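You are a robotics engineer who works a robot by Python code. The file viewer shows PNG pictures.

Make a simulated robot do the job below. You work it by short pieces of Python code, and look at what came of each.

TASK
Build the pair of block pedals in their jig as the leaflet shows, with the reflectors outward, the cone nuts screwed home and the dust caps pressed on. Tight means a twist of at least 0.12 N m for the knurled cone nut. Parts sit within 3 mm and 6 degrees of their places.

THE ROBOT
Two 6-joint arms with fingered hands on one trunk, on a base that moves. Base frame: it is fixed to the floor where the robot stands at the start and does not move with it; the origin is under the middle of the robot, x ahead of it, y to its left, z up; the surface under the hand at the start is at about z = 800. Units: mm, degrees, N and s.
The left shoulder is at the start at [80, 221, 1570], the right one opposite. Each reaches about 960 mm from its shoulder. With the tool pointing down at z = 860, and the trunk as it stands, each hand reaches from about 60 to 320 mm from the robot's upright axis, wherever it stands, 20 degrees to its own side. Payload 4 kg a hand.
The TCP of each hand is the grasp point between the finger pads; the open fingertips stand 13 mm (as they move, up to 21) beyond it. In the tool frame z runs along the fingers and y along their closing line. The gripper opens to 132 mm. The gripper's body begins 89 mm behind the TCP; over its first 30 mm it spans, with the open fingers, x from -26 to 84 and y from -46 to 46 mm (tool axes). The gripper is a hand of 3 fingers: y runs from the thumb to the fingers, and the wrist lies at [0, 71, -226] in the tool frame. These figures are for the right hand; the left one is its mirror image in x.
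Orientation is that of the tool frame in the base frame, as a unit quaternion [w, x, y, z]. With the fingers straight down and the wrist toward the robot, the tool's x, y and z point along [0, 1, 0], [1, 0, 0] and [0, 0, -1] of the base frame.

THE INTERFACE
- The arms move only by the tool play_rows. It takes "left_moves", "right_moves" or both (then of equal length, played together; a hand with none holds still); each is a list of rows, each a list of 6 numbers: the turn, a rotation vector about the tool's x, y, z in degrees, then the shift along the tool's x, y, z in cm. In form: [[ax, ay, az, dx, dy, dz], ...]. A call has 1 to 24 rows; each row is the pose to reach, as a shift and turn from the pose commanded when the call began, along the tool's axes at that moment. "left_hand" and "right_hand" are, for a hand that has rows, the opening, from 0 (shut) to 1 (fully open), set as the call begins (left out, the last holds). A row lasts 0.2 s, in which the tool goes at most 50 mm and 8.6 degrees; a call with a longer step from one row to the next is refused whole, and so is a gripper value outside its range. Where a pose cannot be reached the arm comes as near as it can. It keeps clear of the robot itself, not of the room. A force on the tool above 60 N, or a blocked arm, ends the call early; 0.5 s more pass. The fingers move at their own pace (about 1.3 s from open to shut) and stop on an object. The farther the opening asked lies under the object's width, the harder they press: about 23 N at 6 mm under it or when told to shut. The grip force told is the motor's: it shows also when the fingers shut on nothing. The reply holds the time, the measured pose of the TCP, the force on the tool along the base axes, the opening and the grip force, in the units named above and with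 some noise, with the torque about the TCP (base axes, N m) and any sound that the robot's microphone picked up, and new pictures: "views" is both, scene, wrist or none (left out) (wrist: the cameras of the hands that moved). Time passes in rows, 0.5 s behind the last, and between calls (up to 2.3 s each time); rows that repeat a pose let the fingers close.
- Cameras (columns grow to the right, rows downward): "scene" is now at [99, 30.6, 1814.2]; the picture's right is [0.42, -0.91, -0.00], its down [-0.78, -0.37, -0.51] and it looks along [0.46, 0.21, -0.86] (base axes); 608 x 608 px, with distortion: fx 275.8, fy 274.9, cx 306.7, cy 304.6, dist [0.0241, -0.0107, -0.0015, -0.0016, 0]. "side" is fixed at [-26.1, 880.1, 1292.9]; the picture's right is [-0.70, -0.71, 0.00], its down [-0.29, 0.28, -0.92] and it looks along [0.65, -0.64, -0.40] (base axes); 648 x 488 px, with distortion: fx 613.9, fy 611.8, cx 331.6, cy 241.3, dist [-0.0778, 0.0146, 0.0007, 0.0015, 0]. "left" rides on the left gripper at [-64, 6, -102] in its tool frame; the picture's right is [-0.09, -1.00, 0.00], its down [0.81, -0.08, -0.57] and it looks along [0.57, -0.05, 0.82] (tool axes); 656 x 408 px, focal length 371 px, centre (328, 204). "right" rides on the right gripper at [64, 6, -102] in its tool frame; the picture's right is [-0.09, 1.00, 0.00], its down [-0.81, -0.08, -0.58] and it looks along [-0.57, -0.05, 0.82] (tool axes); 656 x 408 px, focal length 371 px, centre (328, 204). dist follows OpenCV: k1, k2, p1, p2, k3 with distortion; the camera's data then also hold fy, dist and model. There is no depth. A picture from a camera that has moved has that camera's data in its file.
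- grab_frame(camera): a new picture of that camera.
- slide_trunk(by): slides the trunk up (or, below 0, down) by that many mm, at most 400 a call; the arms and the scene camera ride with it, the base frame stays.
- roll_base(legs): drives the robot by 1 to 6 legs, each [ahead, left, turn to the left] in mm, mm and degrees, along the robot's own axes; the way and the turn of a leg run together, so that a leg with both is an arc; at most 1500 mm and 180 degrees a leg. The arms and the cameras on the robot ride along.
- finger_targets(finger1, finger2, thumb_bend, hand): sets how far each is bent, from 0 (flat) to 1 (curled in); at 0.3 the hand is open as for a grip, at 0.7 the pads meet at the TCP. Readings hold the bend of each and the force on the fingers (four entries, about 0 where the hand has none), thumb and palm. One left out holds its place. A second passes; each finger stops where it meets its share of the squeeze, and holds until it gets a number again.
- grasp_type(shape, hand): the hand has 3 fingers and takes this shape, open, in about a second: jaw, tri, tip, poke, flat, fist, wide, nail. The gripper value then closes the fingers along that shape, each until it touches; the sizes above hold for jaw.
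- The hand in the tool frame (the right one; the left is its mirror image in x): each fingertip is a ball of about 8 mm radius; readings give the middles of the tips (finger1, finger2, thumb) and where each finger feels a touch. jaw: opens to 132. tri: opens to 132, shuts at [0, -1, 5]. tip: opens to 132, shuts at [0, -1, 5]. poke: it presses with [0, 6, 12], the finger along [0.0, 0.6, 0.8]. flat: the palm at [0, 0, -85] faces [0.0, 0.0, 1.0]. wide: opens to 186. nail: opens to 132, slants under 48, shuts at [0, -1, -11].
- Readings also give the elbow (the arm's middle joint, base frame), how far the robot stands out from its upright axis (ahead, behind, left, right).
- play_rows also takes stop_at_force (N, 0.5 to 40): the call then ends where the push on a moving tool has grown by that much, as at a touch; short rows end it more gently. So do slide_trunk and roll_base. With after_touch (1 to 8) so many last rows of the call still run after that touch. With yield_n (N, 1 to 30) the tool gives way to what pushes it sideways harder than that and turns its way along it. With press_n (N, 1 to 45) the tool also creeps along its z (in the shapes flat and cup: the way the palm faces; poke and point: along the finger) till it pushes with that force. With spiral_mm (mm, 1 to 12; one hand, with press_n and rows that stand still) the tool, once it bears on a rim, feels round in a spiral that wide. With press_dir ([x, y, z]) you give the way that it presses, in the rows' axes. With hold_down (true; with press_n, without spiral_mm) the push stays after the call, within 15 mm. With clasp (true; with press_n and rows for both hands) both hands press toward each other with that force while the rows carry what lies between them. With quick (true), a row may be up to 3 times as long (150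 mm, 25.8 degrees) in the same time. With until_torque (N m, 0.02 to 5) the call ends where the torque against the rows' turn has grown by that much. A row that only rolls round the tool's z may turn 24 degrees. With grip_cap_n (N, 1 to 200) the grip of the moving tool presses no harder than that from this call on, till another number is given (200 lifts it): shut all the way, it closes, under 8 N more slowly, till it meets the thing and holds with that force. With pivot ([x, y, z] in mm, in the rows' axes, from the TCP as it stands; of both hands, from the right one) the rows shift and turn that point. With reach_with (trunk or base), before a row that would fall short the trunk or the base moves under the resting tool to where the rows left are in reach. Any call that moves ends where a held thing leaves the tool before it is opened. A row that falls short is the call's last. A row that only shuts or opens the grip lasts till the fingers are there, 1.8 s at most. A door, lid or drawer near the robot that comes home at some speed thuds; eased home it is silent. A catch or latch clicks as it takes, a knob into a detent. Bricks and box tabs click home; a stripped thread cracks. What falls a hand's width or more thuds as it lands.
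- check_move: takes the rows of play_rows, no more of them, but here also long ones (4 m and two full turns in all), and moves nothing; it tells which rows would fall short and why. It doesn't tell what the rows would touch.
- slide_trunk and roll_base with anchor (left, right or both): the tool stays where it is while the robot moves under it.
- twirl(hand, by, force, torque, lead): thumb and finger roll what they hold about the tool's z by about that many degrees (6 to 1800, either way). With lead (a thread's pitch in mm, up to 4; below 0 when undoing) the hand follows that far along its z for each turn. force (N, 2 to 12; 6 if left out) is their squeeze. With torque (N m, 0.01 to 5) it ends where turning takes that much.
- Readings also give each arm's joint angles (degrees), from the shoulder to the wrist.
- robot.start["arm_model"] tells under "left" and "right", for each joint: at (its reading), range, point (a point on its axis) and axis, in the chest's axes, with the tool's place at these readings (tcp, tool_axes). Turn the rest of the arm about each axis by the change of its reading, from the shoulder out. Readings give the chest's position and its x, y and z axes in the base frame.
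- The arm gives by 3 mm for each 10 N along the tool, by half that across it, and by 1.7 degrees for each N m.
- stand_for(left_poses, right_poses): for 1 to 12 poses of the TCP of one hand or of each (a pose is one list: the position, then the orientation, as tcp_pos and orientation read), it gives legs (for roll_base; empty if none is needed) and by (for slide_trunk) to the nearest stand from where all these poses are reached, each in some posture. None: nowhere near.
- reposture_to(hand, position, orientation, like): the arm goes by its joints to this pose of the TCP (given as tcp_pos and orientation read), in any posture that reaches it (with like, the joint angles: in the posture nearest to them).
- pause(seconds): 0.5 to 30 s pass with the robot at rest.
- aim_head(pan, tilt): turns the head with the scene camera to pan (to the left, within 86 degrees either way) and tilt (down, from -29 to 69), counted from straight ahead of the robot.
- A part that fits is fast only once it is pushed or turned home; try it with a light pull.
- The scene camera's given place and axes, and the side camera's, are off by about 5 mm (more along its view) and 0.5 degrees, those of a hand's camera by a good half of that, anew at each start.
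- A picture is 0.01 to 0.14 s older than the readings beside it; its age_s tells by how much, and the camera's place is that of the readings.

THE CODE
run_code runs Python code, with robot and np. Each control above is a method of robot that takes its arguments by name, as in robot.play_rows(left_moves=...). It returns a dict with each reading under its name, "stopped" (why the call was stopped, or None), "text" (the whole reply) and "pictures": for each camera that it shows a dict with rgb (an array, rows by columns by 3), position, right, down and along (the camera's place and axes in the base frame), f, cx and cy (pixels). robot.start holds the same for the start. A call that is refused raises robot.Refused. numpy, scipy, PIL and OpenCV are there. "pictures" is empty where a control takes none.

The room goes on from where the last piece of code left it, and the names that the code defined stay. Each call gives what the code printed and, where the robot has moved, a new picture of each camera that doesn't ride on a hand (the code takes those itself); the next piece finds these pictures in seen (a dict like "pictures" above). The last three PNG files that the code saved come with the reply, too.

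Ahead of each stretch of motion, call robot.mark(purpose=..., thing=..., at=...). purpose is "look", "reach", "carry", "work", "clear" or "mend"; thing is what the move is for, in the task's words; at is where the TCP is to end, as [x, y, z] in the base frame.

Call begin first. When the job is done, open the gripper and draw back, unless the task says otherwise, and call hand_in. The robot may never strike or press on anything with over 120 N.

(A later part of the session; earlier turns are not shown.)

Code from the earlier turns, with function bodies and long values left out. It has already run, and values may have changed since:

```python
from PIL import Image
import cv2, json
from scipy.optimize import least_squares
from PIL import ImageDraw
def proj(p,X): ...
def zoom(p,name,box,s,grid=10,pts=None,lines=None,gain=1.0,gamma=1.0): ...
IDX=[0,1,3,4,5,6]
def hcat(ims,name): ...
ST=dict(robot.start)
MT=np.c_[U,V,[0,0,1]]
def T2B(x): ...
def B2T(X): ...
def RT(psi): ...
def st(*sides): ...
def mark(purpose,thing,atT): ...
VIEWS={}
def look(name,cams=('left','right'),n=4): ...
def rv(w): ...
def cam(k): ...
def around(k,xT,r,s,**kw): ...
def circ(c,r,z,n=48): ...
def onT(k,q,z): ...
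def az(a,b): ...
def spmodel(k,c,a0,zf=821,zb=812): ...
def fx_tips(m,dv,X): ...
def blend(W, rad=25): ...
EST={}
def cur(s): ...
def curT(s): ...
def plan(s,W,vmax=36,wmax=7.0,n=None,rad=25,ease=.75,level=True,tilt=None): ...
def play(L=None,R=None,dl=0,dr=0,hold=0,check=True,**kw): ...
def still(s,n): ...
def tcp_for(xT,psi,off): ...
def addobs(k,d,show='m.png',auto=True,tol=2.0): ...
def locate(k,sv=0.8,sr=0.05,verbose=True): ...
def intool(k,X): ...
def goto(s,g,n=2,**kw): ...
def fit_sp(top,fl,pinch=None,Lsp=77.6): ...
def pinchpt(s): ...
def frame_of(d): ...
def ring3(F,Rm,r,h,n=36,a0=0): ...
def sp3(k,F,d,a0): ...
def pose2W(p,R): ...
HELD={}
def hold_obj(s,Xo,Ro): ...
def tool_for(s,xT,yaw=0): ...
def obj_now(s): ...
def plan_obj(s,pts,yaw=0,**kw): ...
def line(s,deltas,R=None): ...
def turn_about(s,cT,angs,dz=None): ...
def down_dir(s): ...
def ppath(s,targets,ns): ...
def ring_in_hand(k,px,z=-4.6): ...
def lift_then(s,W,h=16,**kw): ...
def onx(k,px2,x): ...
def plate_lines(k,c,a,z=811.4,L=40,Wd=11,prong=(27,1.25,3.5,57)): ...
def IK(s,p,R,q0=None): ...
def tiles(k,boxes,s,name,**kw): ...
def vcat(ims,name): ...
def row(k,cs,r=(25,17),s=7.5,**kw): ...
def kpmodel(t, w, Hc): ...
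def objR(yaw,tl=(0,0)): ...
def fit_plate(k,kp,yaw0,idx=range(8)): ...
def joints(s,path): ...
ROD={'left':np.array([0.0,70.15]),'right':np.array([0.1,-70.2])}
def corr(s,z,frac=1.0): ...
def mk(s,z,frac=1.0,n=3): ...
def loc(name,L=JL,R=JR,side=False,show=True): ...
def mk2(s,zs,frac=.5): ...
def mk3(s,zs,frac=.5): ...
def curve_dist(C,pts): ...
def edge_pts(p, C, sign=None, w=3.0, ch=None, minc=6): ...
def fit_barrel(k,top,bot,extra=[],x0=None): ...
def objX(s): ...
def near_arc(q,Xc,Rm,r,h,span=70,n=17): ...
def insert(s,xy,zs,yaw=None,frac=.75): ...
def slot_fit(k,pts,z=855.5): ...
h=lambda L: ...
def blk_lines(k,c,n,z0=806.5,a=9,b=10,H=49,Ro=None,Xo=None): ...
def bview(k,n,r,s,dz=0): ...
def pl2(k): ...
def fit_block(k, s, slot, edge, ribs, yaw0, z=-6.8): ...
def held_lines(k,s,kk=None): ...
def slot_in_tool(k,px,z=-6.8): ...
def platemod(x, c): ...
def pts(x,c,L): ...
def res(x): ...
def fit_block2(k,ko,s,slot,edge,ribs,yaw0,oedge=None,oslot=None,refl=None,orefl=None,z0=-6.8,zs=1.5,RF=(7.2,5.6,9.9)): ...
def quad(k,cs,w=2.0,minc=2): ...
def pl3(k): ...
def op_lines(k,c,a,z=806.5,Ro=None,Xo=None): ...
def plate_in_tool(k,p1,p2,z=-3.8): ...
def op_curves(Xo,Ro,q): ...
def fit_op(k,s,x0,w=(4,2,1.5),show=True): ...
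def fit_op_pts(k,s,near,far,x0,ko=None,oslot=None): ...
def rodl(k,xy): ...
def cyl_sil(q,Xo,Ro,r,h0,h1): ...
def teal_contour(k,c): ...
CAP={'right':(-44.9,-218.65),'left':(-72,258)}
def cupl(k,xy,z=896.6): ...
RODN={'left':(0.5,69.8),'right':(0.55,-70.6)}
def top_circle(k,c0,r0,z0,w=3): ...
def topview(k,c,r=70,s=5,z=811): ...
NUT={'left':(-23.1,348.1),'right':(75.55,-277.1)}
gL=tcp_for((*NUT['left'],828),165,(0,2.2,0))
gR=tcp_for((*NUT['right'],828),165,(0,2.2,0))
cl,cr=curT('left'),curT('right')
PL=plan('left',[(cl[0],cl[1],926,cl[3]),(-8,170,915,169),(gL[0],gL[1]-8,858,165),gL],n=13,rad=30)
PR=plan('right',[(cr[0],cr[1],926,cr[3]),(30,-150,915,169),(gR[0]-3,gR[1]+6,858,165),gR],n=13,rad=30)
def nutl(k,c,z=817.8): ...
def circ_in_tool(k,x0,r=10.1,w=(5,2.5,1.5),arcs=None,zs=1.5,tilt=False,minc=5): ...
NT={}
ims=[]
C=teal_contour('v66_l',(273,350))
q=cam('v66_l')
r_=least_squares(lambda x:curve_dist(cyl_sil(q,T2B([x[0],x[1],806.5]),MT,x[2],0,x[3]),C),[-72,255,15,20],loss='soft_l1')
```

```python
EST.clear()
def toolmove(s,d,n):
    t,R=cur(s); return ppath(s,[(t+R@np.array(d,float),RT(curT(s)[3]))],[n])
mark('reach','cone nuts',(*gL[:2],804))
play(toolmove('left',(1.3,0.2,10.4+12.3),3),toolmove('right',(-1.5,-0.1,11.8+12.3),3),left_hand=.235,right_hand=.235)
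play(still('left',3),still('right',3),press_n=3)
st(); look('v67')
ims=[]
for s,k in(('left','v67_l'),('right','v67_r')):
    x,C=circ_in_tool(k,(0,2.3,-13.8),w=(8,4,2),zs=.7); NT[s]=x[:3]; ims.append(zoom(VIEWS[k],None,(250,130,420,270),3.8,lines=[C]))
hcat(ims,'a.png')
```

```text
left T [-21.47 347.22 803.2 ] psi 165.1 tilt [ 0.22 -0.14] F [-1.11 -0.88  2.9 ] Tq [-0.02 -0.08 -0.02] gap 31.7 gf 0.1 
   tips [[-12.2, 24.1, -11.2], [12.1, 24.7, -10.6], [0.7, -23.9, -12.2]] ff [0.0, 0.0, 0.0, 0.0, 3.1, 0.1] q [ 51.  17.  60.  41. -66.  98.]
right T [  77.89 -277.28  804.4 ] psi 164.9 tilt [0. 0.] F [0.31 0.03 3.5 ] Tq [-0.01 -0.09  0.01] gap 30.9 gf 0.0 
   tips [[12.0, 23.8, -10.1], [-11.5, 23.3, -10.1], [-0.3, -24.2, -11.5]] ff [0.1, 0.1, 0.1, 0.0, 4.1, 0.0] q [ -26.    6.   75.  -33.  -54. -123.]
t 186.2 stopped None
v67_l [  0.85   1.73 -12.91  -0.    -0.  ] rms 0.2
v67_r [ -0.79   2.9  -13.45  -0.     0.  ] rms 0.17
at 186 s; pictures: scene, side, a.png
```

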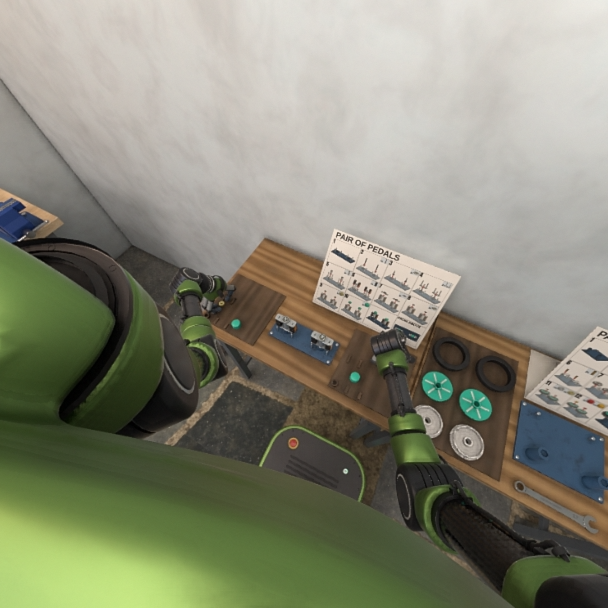

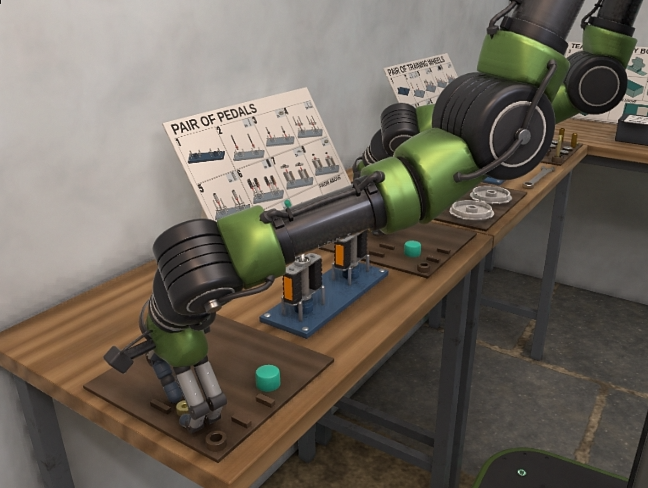

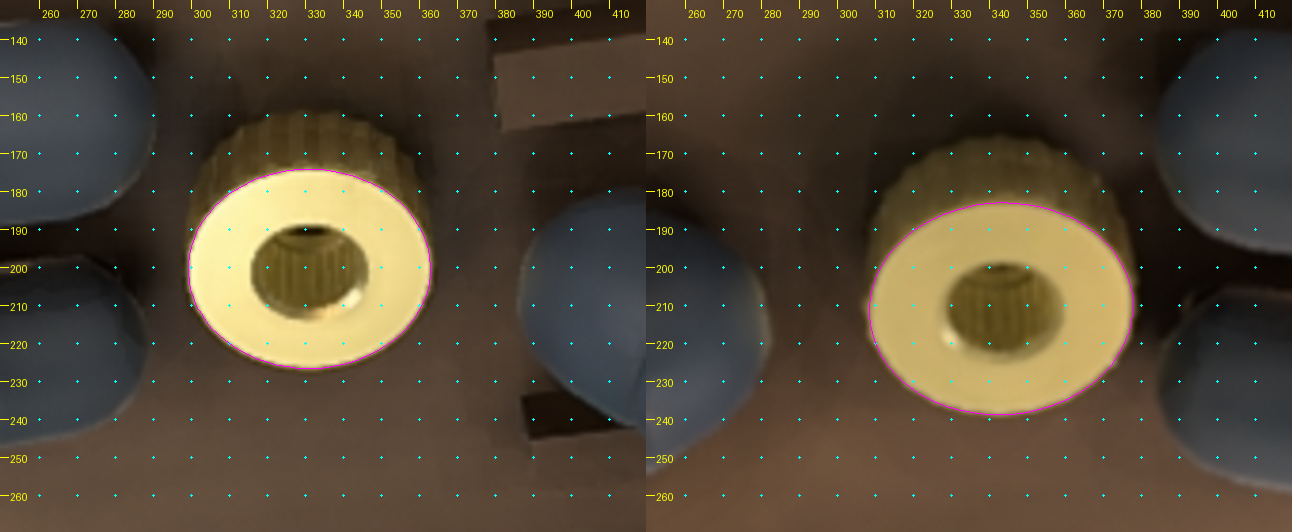

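```python
play(still('left',4),still('right',4),left_hand=0,right_hand=0,grip_cap_n=6,press_n=3)
st(); print(ST['left_touch'],ST['right_touch']); look('v68')
hcat([zoom(VIEWS[k],None,(270,130,400,260),5) for k in('v68_l','v68_r')],'a.png')
```

```text
left T [-21.33 346.88 802.9 ] psi 165.1 tilt [-0.1  -0.06] F [0.88 0.73 1.9 ] Tq [0.01 0.02 0.02] gap 12.8 gf 5.9 
   tips [[-12.5, 14.5, -11.2], [12.3, 12.9, -10.3], [-0.4, -15.6, -12.9]] ff [2.7, 1.4, 0.0, 0.0, 5.4, 0.1] q [ 51.  17.  60.  41. -66.  98.]
right T [  77.49 -277.7   803.9 ] psi 165.0 tilt [-0.35 -0.08] F [-0.24 -0.15  1.3 ] Tq [-0.03  0.01  0.01] gap 12.4 gf 5.8 
   tips [[12.3, 13.1, -11.5], [-12.1, 13.7, -10.6], [0.3, -15.4, -12.1]] ff [3.3, 2.2, 0.0, 0.0, 5.6, 0.0] q [ -26.    6.   75.  -33.  -54. -123.]
t 188.3 stopped None
[[-8.2, 9.5, -11.5], [5.7, 9.0, -11.0], [1.4, -9.3, -9.0]] [[8.2, 8.3, -11.2], [-5.9, 9.5, -11.2], [-0.9, -9.2, -11.4]]
at 188 s; pictures: scene, side, a.png
```

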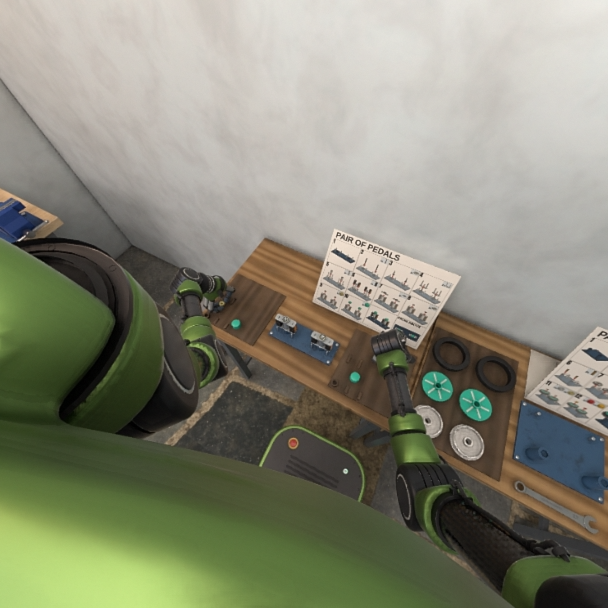

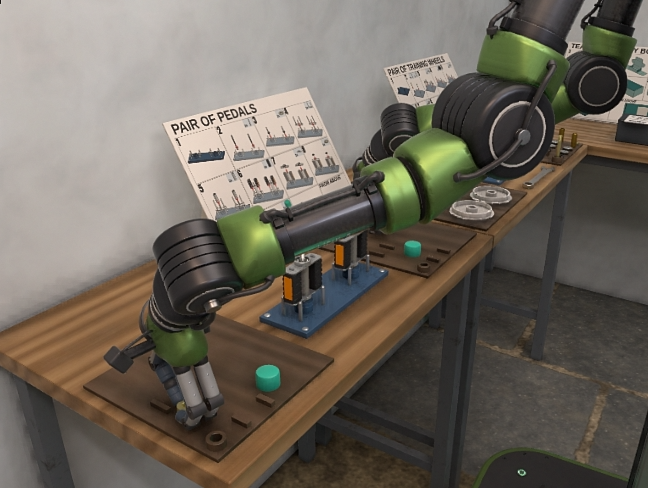

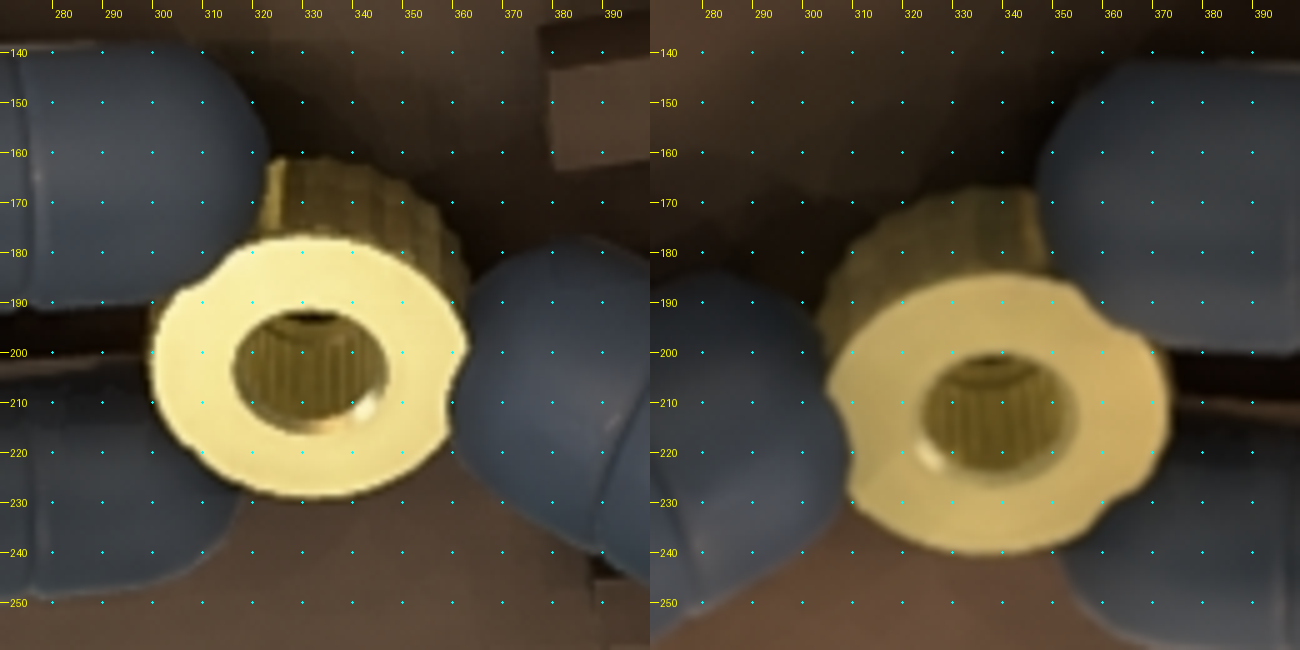

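```python
ARC={'left':[(0,360)],'right':[(0,360)]}
for s,k in(('left','v68_l'),('right','v68_r')):
    x,C=circ_in_tool(k,(0.5 if s=='left' else -.8,1.4,-13.7),w=(4,2,1.2),zs=.5); NT[s]=x[:3]
EST.clear(); RODN={'left':(0.6,69.8),'right':(0.55,-70.4)}
cl,cr=curT('left'),curT('right')
gL=tcp_for((*RODN['left'],925.5),180,NT['left']); gR=tcp_for((*RODN['right'],925.5),180,NT['right'])
PL=lift_then('left',[(cl[0],cl[1]-10,865,166),(-6,140,925,176),gL],n=13,rad=30,h=16)
PR=lift_then('right',[(cr[0]-3,cr[1]+10,865,166),(25,-135,925,176),gR],n=13,rad=30,h=16)
for P in(PL,PR): print(np.round([B2T(p) for p,R in P]).tolist())
mark('carry','cone nuts',gL)
play(PL,PR)
st(); print(ST['left_touch'],ST['right_touch'])
loc('v69',['pLln','pLlf','sLf','sRn','sRf','pRrn','pRln'],['pRrn','sRf','sRn','sLf','sLn','pLrf','pLrn'],side=True)
vcat([zoom(VIEWS[k],None,(0,0,656,408),2,grid=0,lines=rodl(k,RODN[s])[:1]+cupl(k,RODN[s])[:1]) for s,k in(('left','v69_l'),('right','v69_r'))],'a.png')
```

```text
v68_l [  1.58   1.43 -13.3    0.    -0.  ] rms 0.28
v68_r [ -1.01   1.58 -13.79   0.    -0.  ] rms 0.31
[[-21.0, 347.0, 809.0], [-21.0, 347.0, 819.0], [-21.0, 346.0, 823.0], [-21.0, 343.0, 837.0], [-21.0, 335.0, 857.0], [-19.0, 309.0, 873.0], [-17.0, 275.0, 884.0], [-14.0, 242.0, 894.0], [-11.0, 208.0, 904.0], [-9.0, 174.0, 915.0], [-6.0, 140.0, 921.0], [-2.0, 110.0, 919.0], [0.0, 88.0, 915.0], [2.0, 75.0, 913.0], [2.0, 71.0, 912.0]]
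[[77.0, -278.0, 810.0], [77.0, -278.0, 820.0], [77.0, -277.0, 824.0], [77.0, -274.0, 835.0], [75.0, -269.0, 852.0], [69.0, -253.0, 871.0], [60.0, -228.0, 883.0], [50.0, -203.0, 894.0], [41.0, -177.0, 906.0], [31.0, -152.0, 917.0], [21.0, -125.0, 921.0], [13.0, -101.0, 918.0], [7.0, -85.0, 914.0], [3.0, -75.0, 912.0], [2.0, -71.0, 912.0]]
left T [  1.64  72.11 910.6 ] psi 179.7 tilt [-0.32  0.04] F [-0.05  0.73 -0.7 ] Tq [-0.01 -0.01 -0.01] gap 12.0 gf 5.9 
   tips [[-12.5, 14.5, -11.2], [12.3, 12.9, -10.3], [-0.3, -14.6, -12.0]] ff [2.8, 2.0, 0.1, 0.0, 3.9, 0.0] q [ 13. -10. 110.  11. -62. 162.]
right T [  2.02 -72.52 910.6 ] psi 179.8 tilt [-0.04 -0.32] F [ 0.55  0.19 -0.1 ] Tq [-0.03 -0.03  0.  ] gap 12.3 gf 6.1 
   tips [[12.3, 13.1, -11.5], [-12.1, 13.7, -10.6], [0.3, -15.4, -12.1]] ff [3.1, 1.9, 0.0, 0.0, 4.3, 0.0] q [ -51.   14.   82.  -33.  -73. -122.]
t 191.8 stopped None
[[-8.2, 9.4, -11.8], [5.7, 9.6, -10.8], [1.0, -8.2, -12.1]] [[7.8, 7.6, -10.9], [-6.2, 8.5, -11.2], [-1.4, -7.9, -13.9]]
v69_l tool [  1.57  71.23 910.54] | reading-vision [0.07 0.89 0.06] camdata-vision [-0.46 -0.26 -0.49] rot [-0.01  0.    0.02] 
   res {'pLln': (0.3, -0.8), 'pLlf': (-2.8, 0.4), 'sRn': (-0.2, -0.2), 'sRf': (-0.2, -0.2), 'pRrn': (0.6, 0.5), 'pRln': (0.5, 0.4)}
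v69_r tool [  2.26 -71.53 909.27] | reading-vision [-0.24 -0.98  1.33] camdata-vision [ 0.4  -1.08  0.56] rot [0.  0.  0.1] 
   res {'pRrn': (-1.8, 0.2), 'sLf': (0.1, 0.0), 'sLn': (0.2, 0.2), 'pLrf': (3.0, 0.1), 'pLrn': (0.1, -0.5)}
at 192 s; pictures: scene, side, m.png, a.png
```

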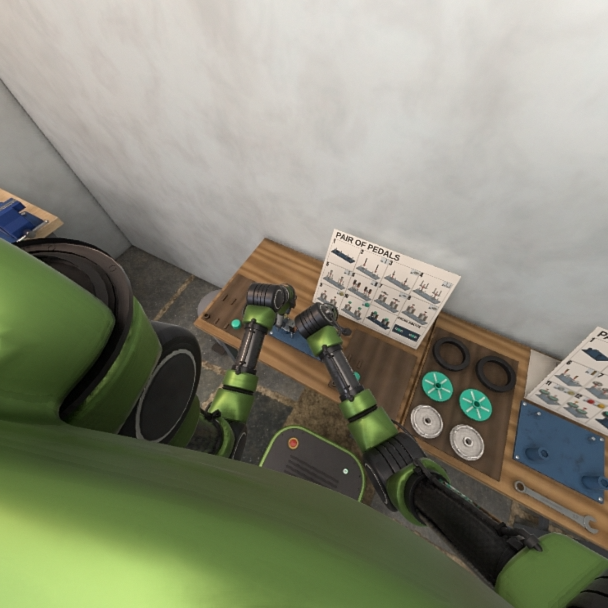

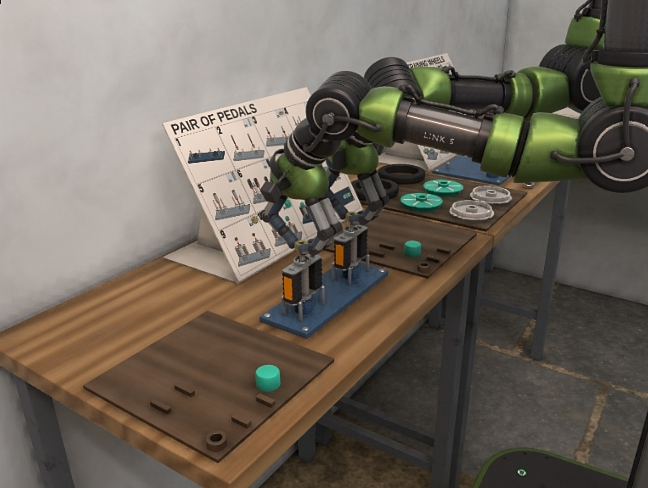

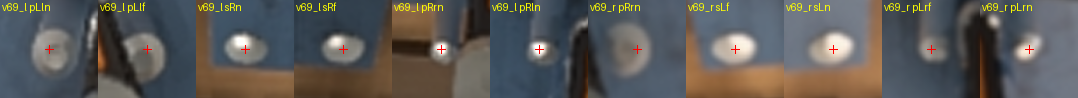

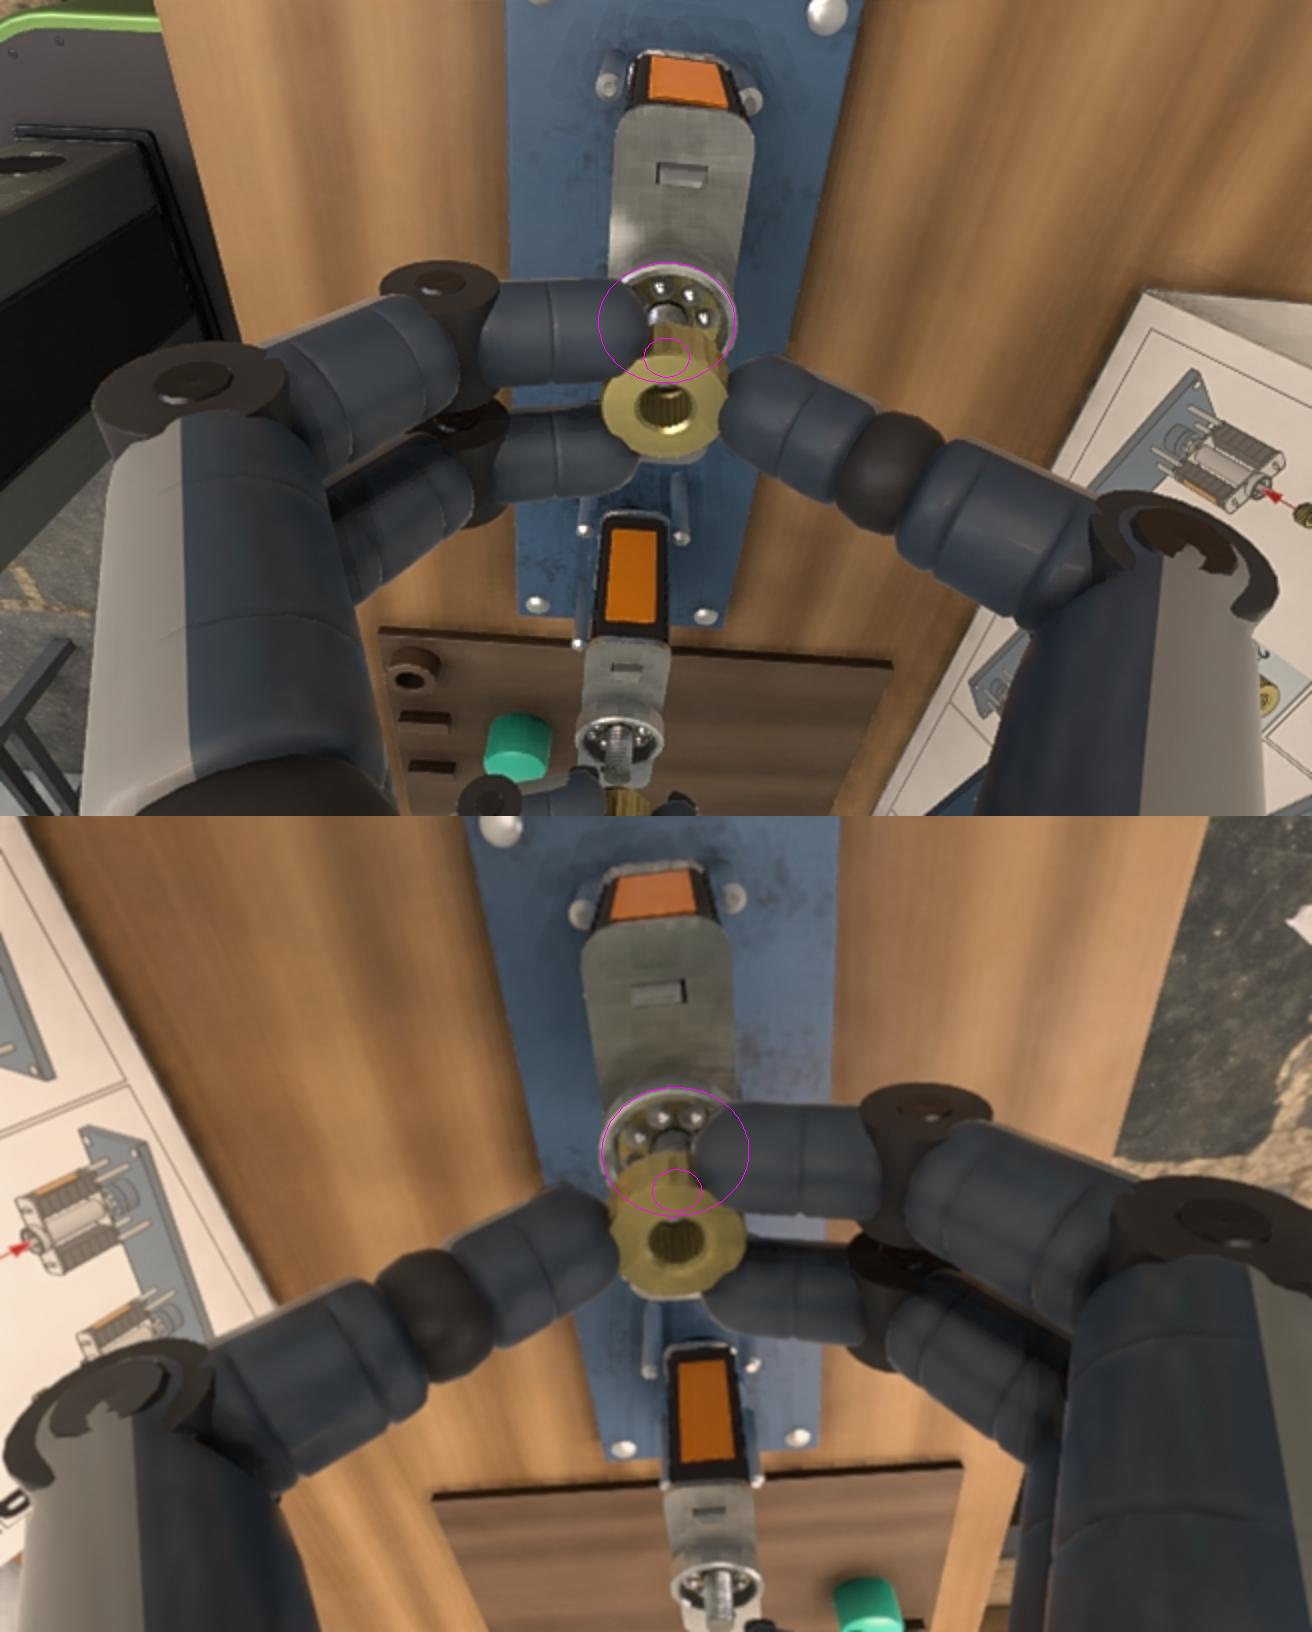

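```python
def nut_lines(k,x):
    q=cam(k); t,R=q['tool']; Ro=R@rv(np.radians([x[3],x[4],0]))@np.diag([1,-1,-1.]); Xo=t+R@x[:3]
    return [proj(q,ring3(Xo,Ro,10.1,0,72)),proj(q,ring3(Xo,Ro,4.7,0)),near_arc(q,Xo,Ro,10.5,-9.3,span=75),proj(q,ring3(Xo,Ro,4.0,-9.3))]
ims=[]
for kk in('v68','v69'):
    r=[]
    for s,c in(('left','_l'),('right','_r')):
        k=kk+c; r.append(zoom(VIEWS[k],None,(290,150,385,250),6.5,gamma=.6 if kk=='v69' else .8,lines=nut_lines(k,np.r_[NT[s],0,0])))
    ims.append(hcat(r,'t.png'))
vcat(ims,'a.png')
hcat([around('v69_r',(*RODN['left'],903),26,12,gamma=.8,lines=rodl('v69_r',RODN['left'])[:1]+cupl('v69_r',RODN['left'])),around('v69_l',(*RODN['right'],903),26,12,gamma=.8,lines=rodl('v69_l',RODN['right'])[:1]+cupl('v69_l',RODN['right']))],'b.png')
hcat([around('v69_side',(*ROD[s],912),20,15,grid=0,gamma=.8,lines=rodl('v69_side',ROD[s])[:1]) for s in('left','right')],'c.png')
```

```text
at 192 s; pictures: a.png, b.png, c.png
```

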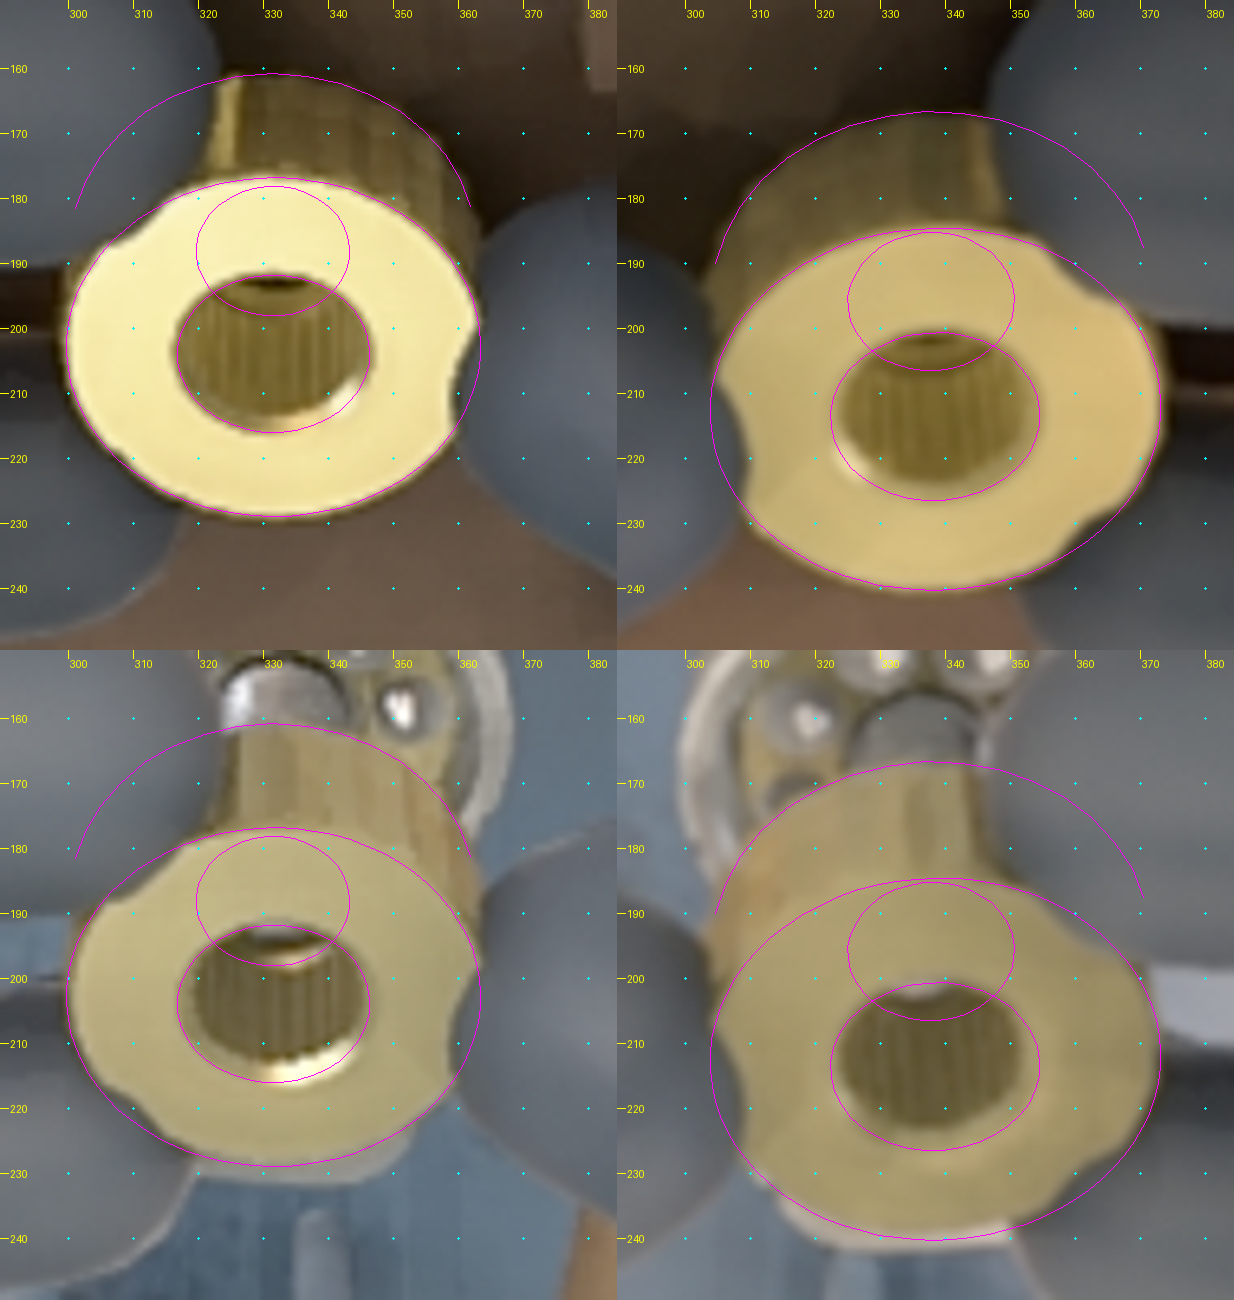

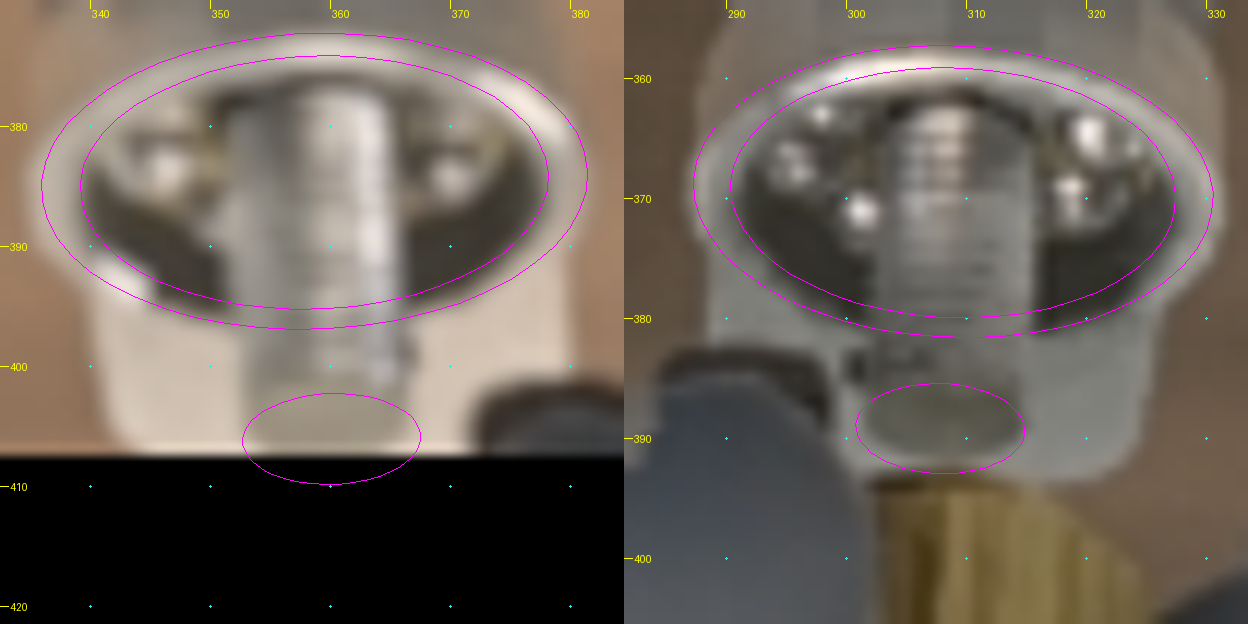

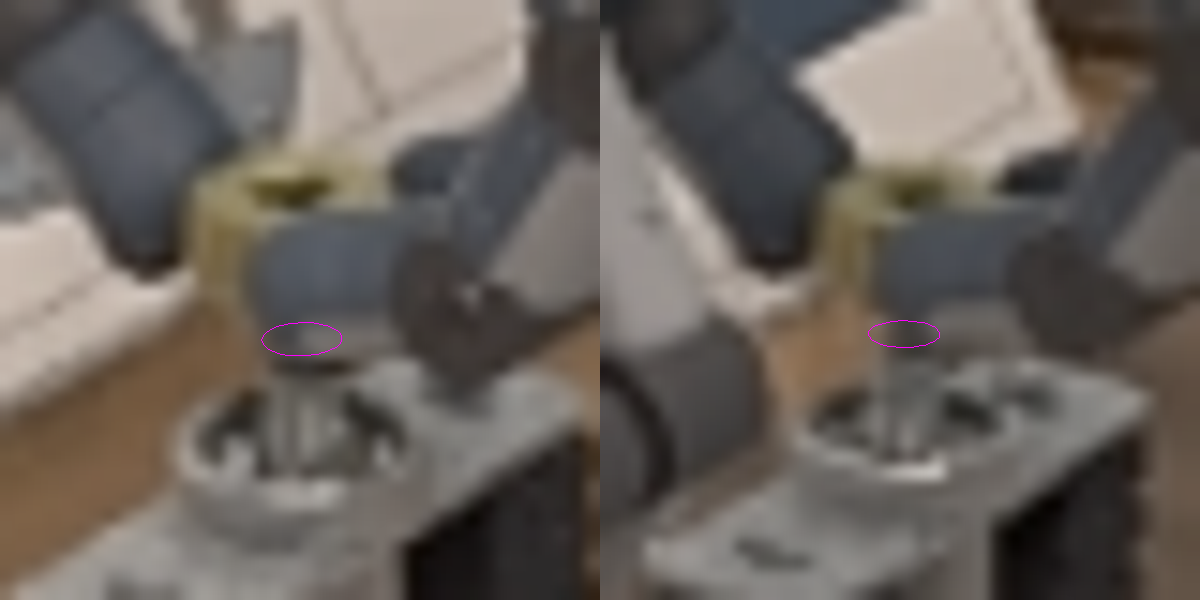

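```python
for s,k in(('left','v69_l'),('right','v69_r')):
    d={'left':(0,-.15,0),'right':(0.15,-.1,0)}[s]
    HELD[s]=(NT[s]+d+[0,0,11.3],RT(180).T@MT); print(s,obj_now(s))
ims=[]
for s,k in(('left','v69_l'),('right','v69_r')):
    ims.append(zoom(VIEWS[k],None,(280,15,400,160),5,gamma=.8,lines=op_lines(k,RODN[s],90,z=888.6)))
hcat(ims,'a.png')
hcat([around('v69_r',(*RODN['left'],870),70,4.5,gamma=.8,grid=0,lines=op_lines('v69_r',RODN['left'],90,z=888.6)),around('v69_l',(*RODN['right'],870),70,4.5,gamma=.8,grid=0,lines=op_lines('v69_l',RODN['right'],90,z=888.6))],'b.png')
```

```text
left (array([  0.29,  69.64, 912.54]), array([ 0.32, -0.11]), np.float64(-0.18767399303149782))
right (array([  0.79, -70.66, 911.75]), array([0.06, 0.32]), np.float64(-0.1201129268501815))
at 192 s; pictures: a.png, b.png
```

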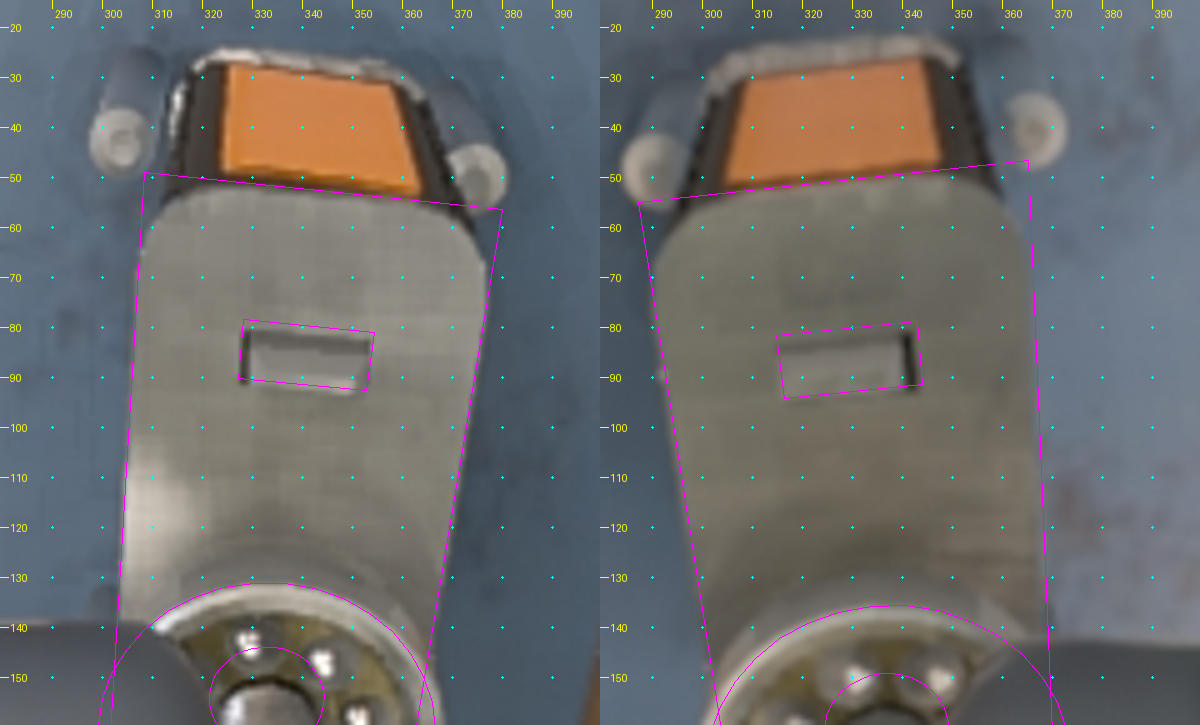

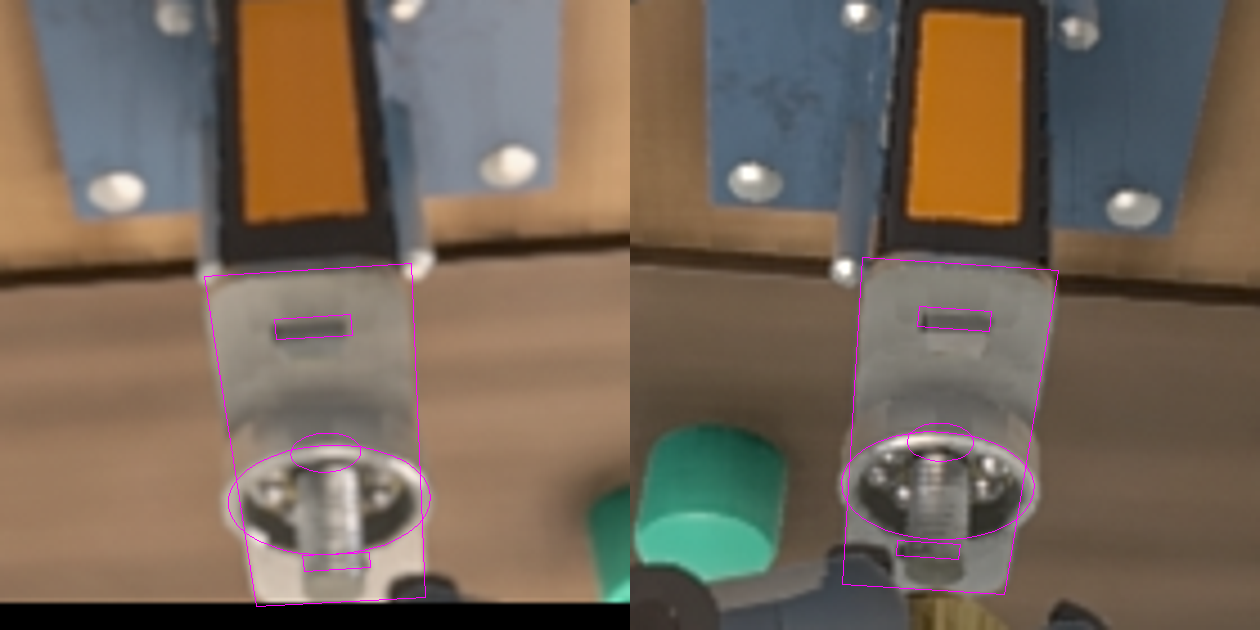

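```python
zs=[911,909.8,908.6,907.4,906.2,905,903.5,902,900.5,899]
P={s:insert(s,RODN[s],zs,0,.3) for s in RODN}
play(P['left'],P['right'],stop_at_force=2.5)
st()
JL5=['pLln','sLf','sRn','sRf','pRrn','pRln']; JR5=['pRrn','sRf','sRn','sLf','sLn','pLrn']
loc('v70',JL5,JR5,side=True,show=False)
for s in RODN: print(s,obj_now(s))
hcat([zoom(VIEWS[k],None,(285,130,390,250),6,gamma=.7,lines=nut_lines(k,np.r_[NT[s],0,0])[:3]+cupl(k,RODN[s])[:1]) for s,k in(('left','v70_l'),('right','v70_r'))],'a.png')
hcat([around('v70_side',(*ROD[s],905),20,15,grid=0,gamma=.8) for s in('left','right')],'c.png')
```

```text
>> ["stopped in row 8 (left hand): the force on the tool changed by as much as was asked; the commanded pose now lies on the row's line, as far along as the tool got"]
left T [  2.74  70.13 904.4 ] psi 180.2 tilt [0.09 0.07] F [-0.1   0.02 -0.2 ] Tq [-0.   -0.01  0.01] gap 13.2 gf 5.8 
   tips [[-12.5, 14.5, -11.2], [12.3, 12.9, -10.3], [0.2, -14.2, -13.8]] ff [3.0, 2.2, 0.1, 0.0, 4.0, 0.1] q [ 12. -11. 109.  11. -60. 162.]
right T [  2.11 -69.77 903.6 ] psi 179.8 tilt [0.11 0.23] F [-0.35  0.28  0.3 ] Tq [-0.02  0.01  0.01] gap 12.3 gf 5.8 
   tips [[12.3, 13.1, -11.5], [-12.1, 13.7, -10.6], [0.3, -15.4, -12.1]] ff [3.1, 2.0, 0.0, 0.0, 4.2, 0.0] q [ -51.   14.   81.  -33.  -72. -121.]
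t 193.9 stopped stopped in row 8 (left hand): the force on the tool changed by as much as was asked; the commanded pose now lies on the row's line, as far along as the tool got
v70_l tool [  1.91  70.93 903.33] | reading-vision [ 0.83 -0.8   1.07] camdata-vision [-0.1  -1.41  0.94] rot [ 0.02  0.02 -0.01] 
   res {'pLln': (-0.0, -0.1), 'sRn': (-0.3, -0.6), 'sRf': (-0.5, -0.4), 'pRrn': (0.3, 0.2), 'pRln': (0.3, 0.5)}
v70_r tool [  2.71 -69.89 902.5 ] | reading-vision [-0.6   0.12  1.1 ] camdata-vision [ 0.22 -0.17  0.5 ] rot [0.01 0.   0.07] 
   res {'pRrn': (-0.7, 0.1), 'sLf': (0.1, 0.1), 'sLn': (0.2, 0.2), 'pLrn': (0.6, -0.8)}
left (array([  0.64,  69.33, 905.32]), array([ 0.01, -0.14]), np.float64(0.3845952582191929))
right (array([  1.23, -69.04, 904.99]), array([-0.05, -0.27]), np.float64(-0.0198363371164138))
at 194 s; pictures: scene, side, a.png, c.png
```

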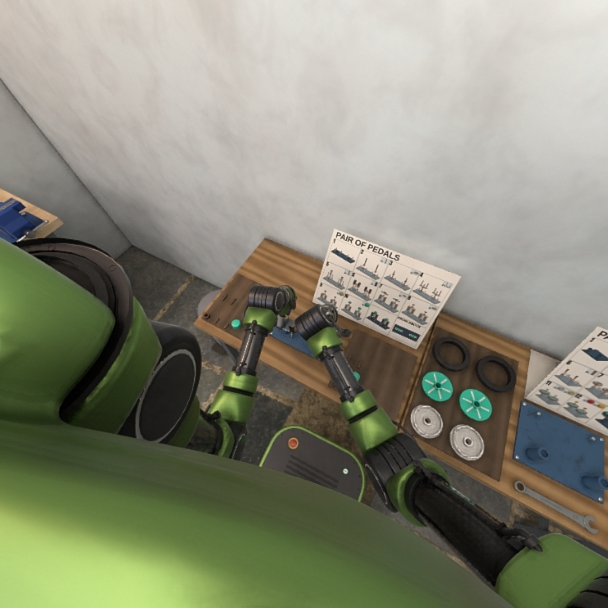

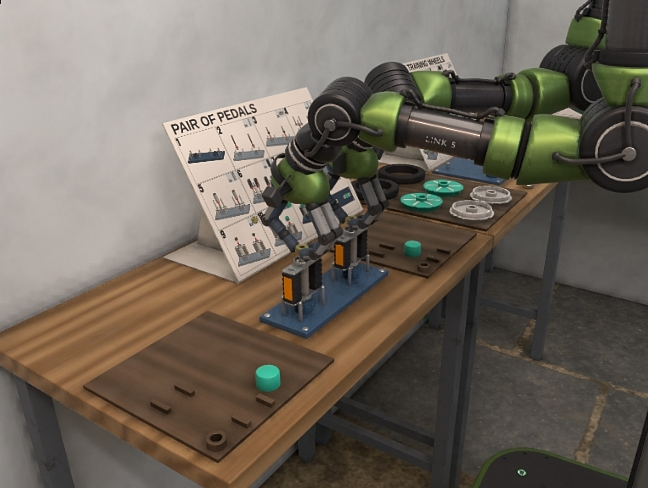

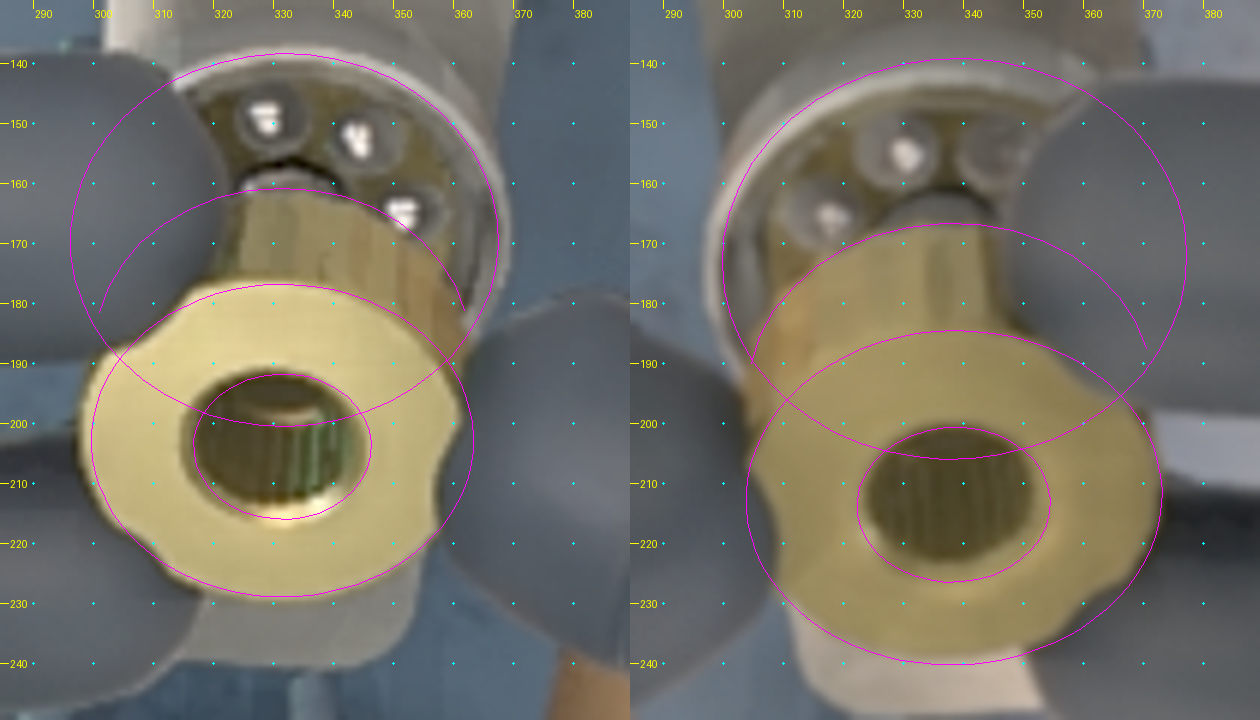

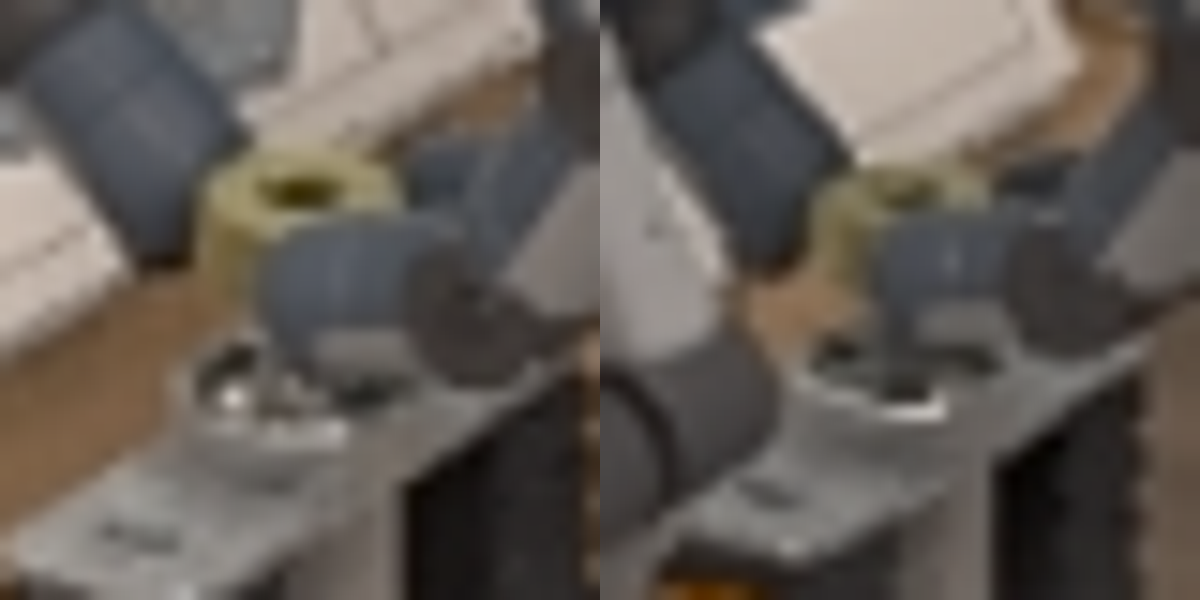

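```python
def turn_path(s,dpsi,n,axis_xy=None,frac=.6,dz=0):
    # turn about the held nut's axis, easing that axis toward axis_xy
    t,R=cur(s); c=t+R@HELD[s][0]; tgt=c.copy()
    if axis_xy is not None: tgt[:2]=c[:2]+(T2B([*axis_xy,0])[:2]-c[:2])*frac
    out=[]
    for i in range(1,n+1):
        w=i/n; w=w-0.35*np.sin(2*np.pi*w)/(2*np.pi); Rn=rv([0,0,np.radians(dpsi*w)])@R
        out.append((c+(tgt-c)*min(1,2*w)+[0,0,dz*w]-Rn@HELD[s][0],Rn))
    return out
HELD['left']=(HELD['left'][0]+[0,0.4,0],HELD['left'][1])
mark('work','cone nuts',(2,70,903))
PL=still('left',1)+turn_path('left',-72,6,RODN['left']); PR=still('right',1)+turn_path('right',-72,6,RODN['right'])
play(PL,PR,press_n=3)
st()
look('v71',['left','right','side'])
vcat([zoom(VIEWS[k],None,(0,0,656,408),2,grid=0) for s,k in(('left','v71_l'),('right','v71_r'))],'a.png')
hcat([around('v71_side',(*ROD[s],905),20,15,grid=0,gamma=.8) for s in('left','right')],'c.png')
```

```text
left T [  2.85  69.7  897.5 ] psi 108.0 tilt [0.57 0.14] F [-0.68  0.15  3.2 ] Tq [-0.02 -0.01  0.05] gap 12.5 gf 6.0 
   tips [[-12.5, 14.5, -11.2], [12.3, 12.9, -10.3], [0.5, -14.2, -13.3]] ff [3.3, 2.7, 0.0, 0.0, 4.3, 0.0] q [ 20.  -1.  98.  40. -98.  90.]
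right T [ -0.5  -71.86 897.2 ] psi 108.1 tilt [0.68 0.15] F [1.14 0.98 2.7 ] Tq [0.   0.   0.04] gap 12.4 gf 6.2 
   tips [[12.3, 13.1, -11.5], [-11.3, 11.9, -12.3], [0.3, -15.4, -12.1]] ff [3.6, 2.5, 0.0, 0.1, 5.1, 0.0] q [ -52.   29.   58.  -34. -109.  -58.]
t 195.9 stopped None
at 196 s; pictures: scene, side, a.png, c.png
```

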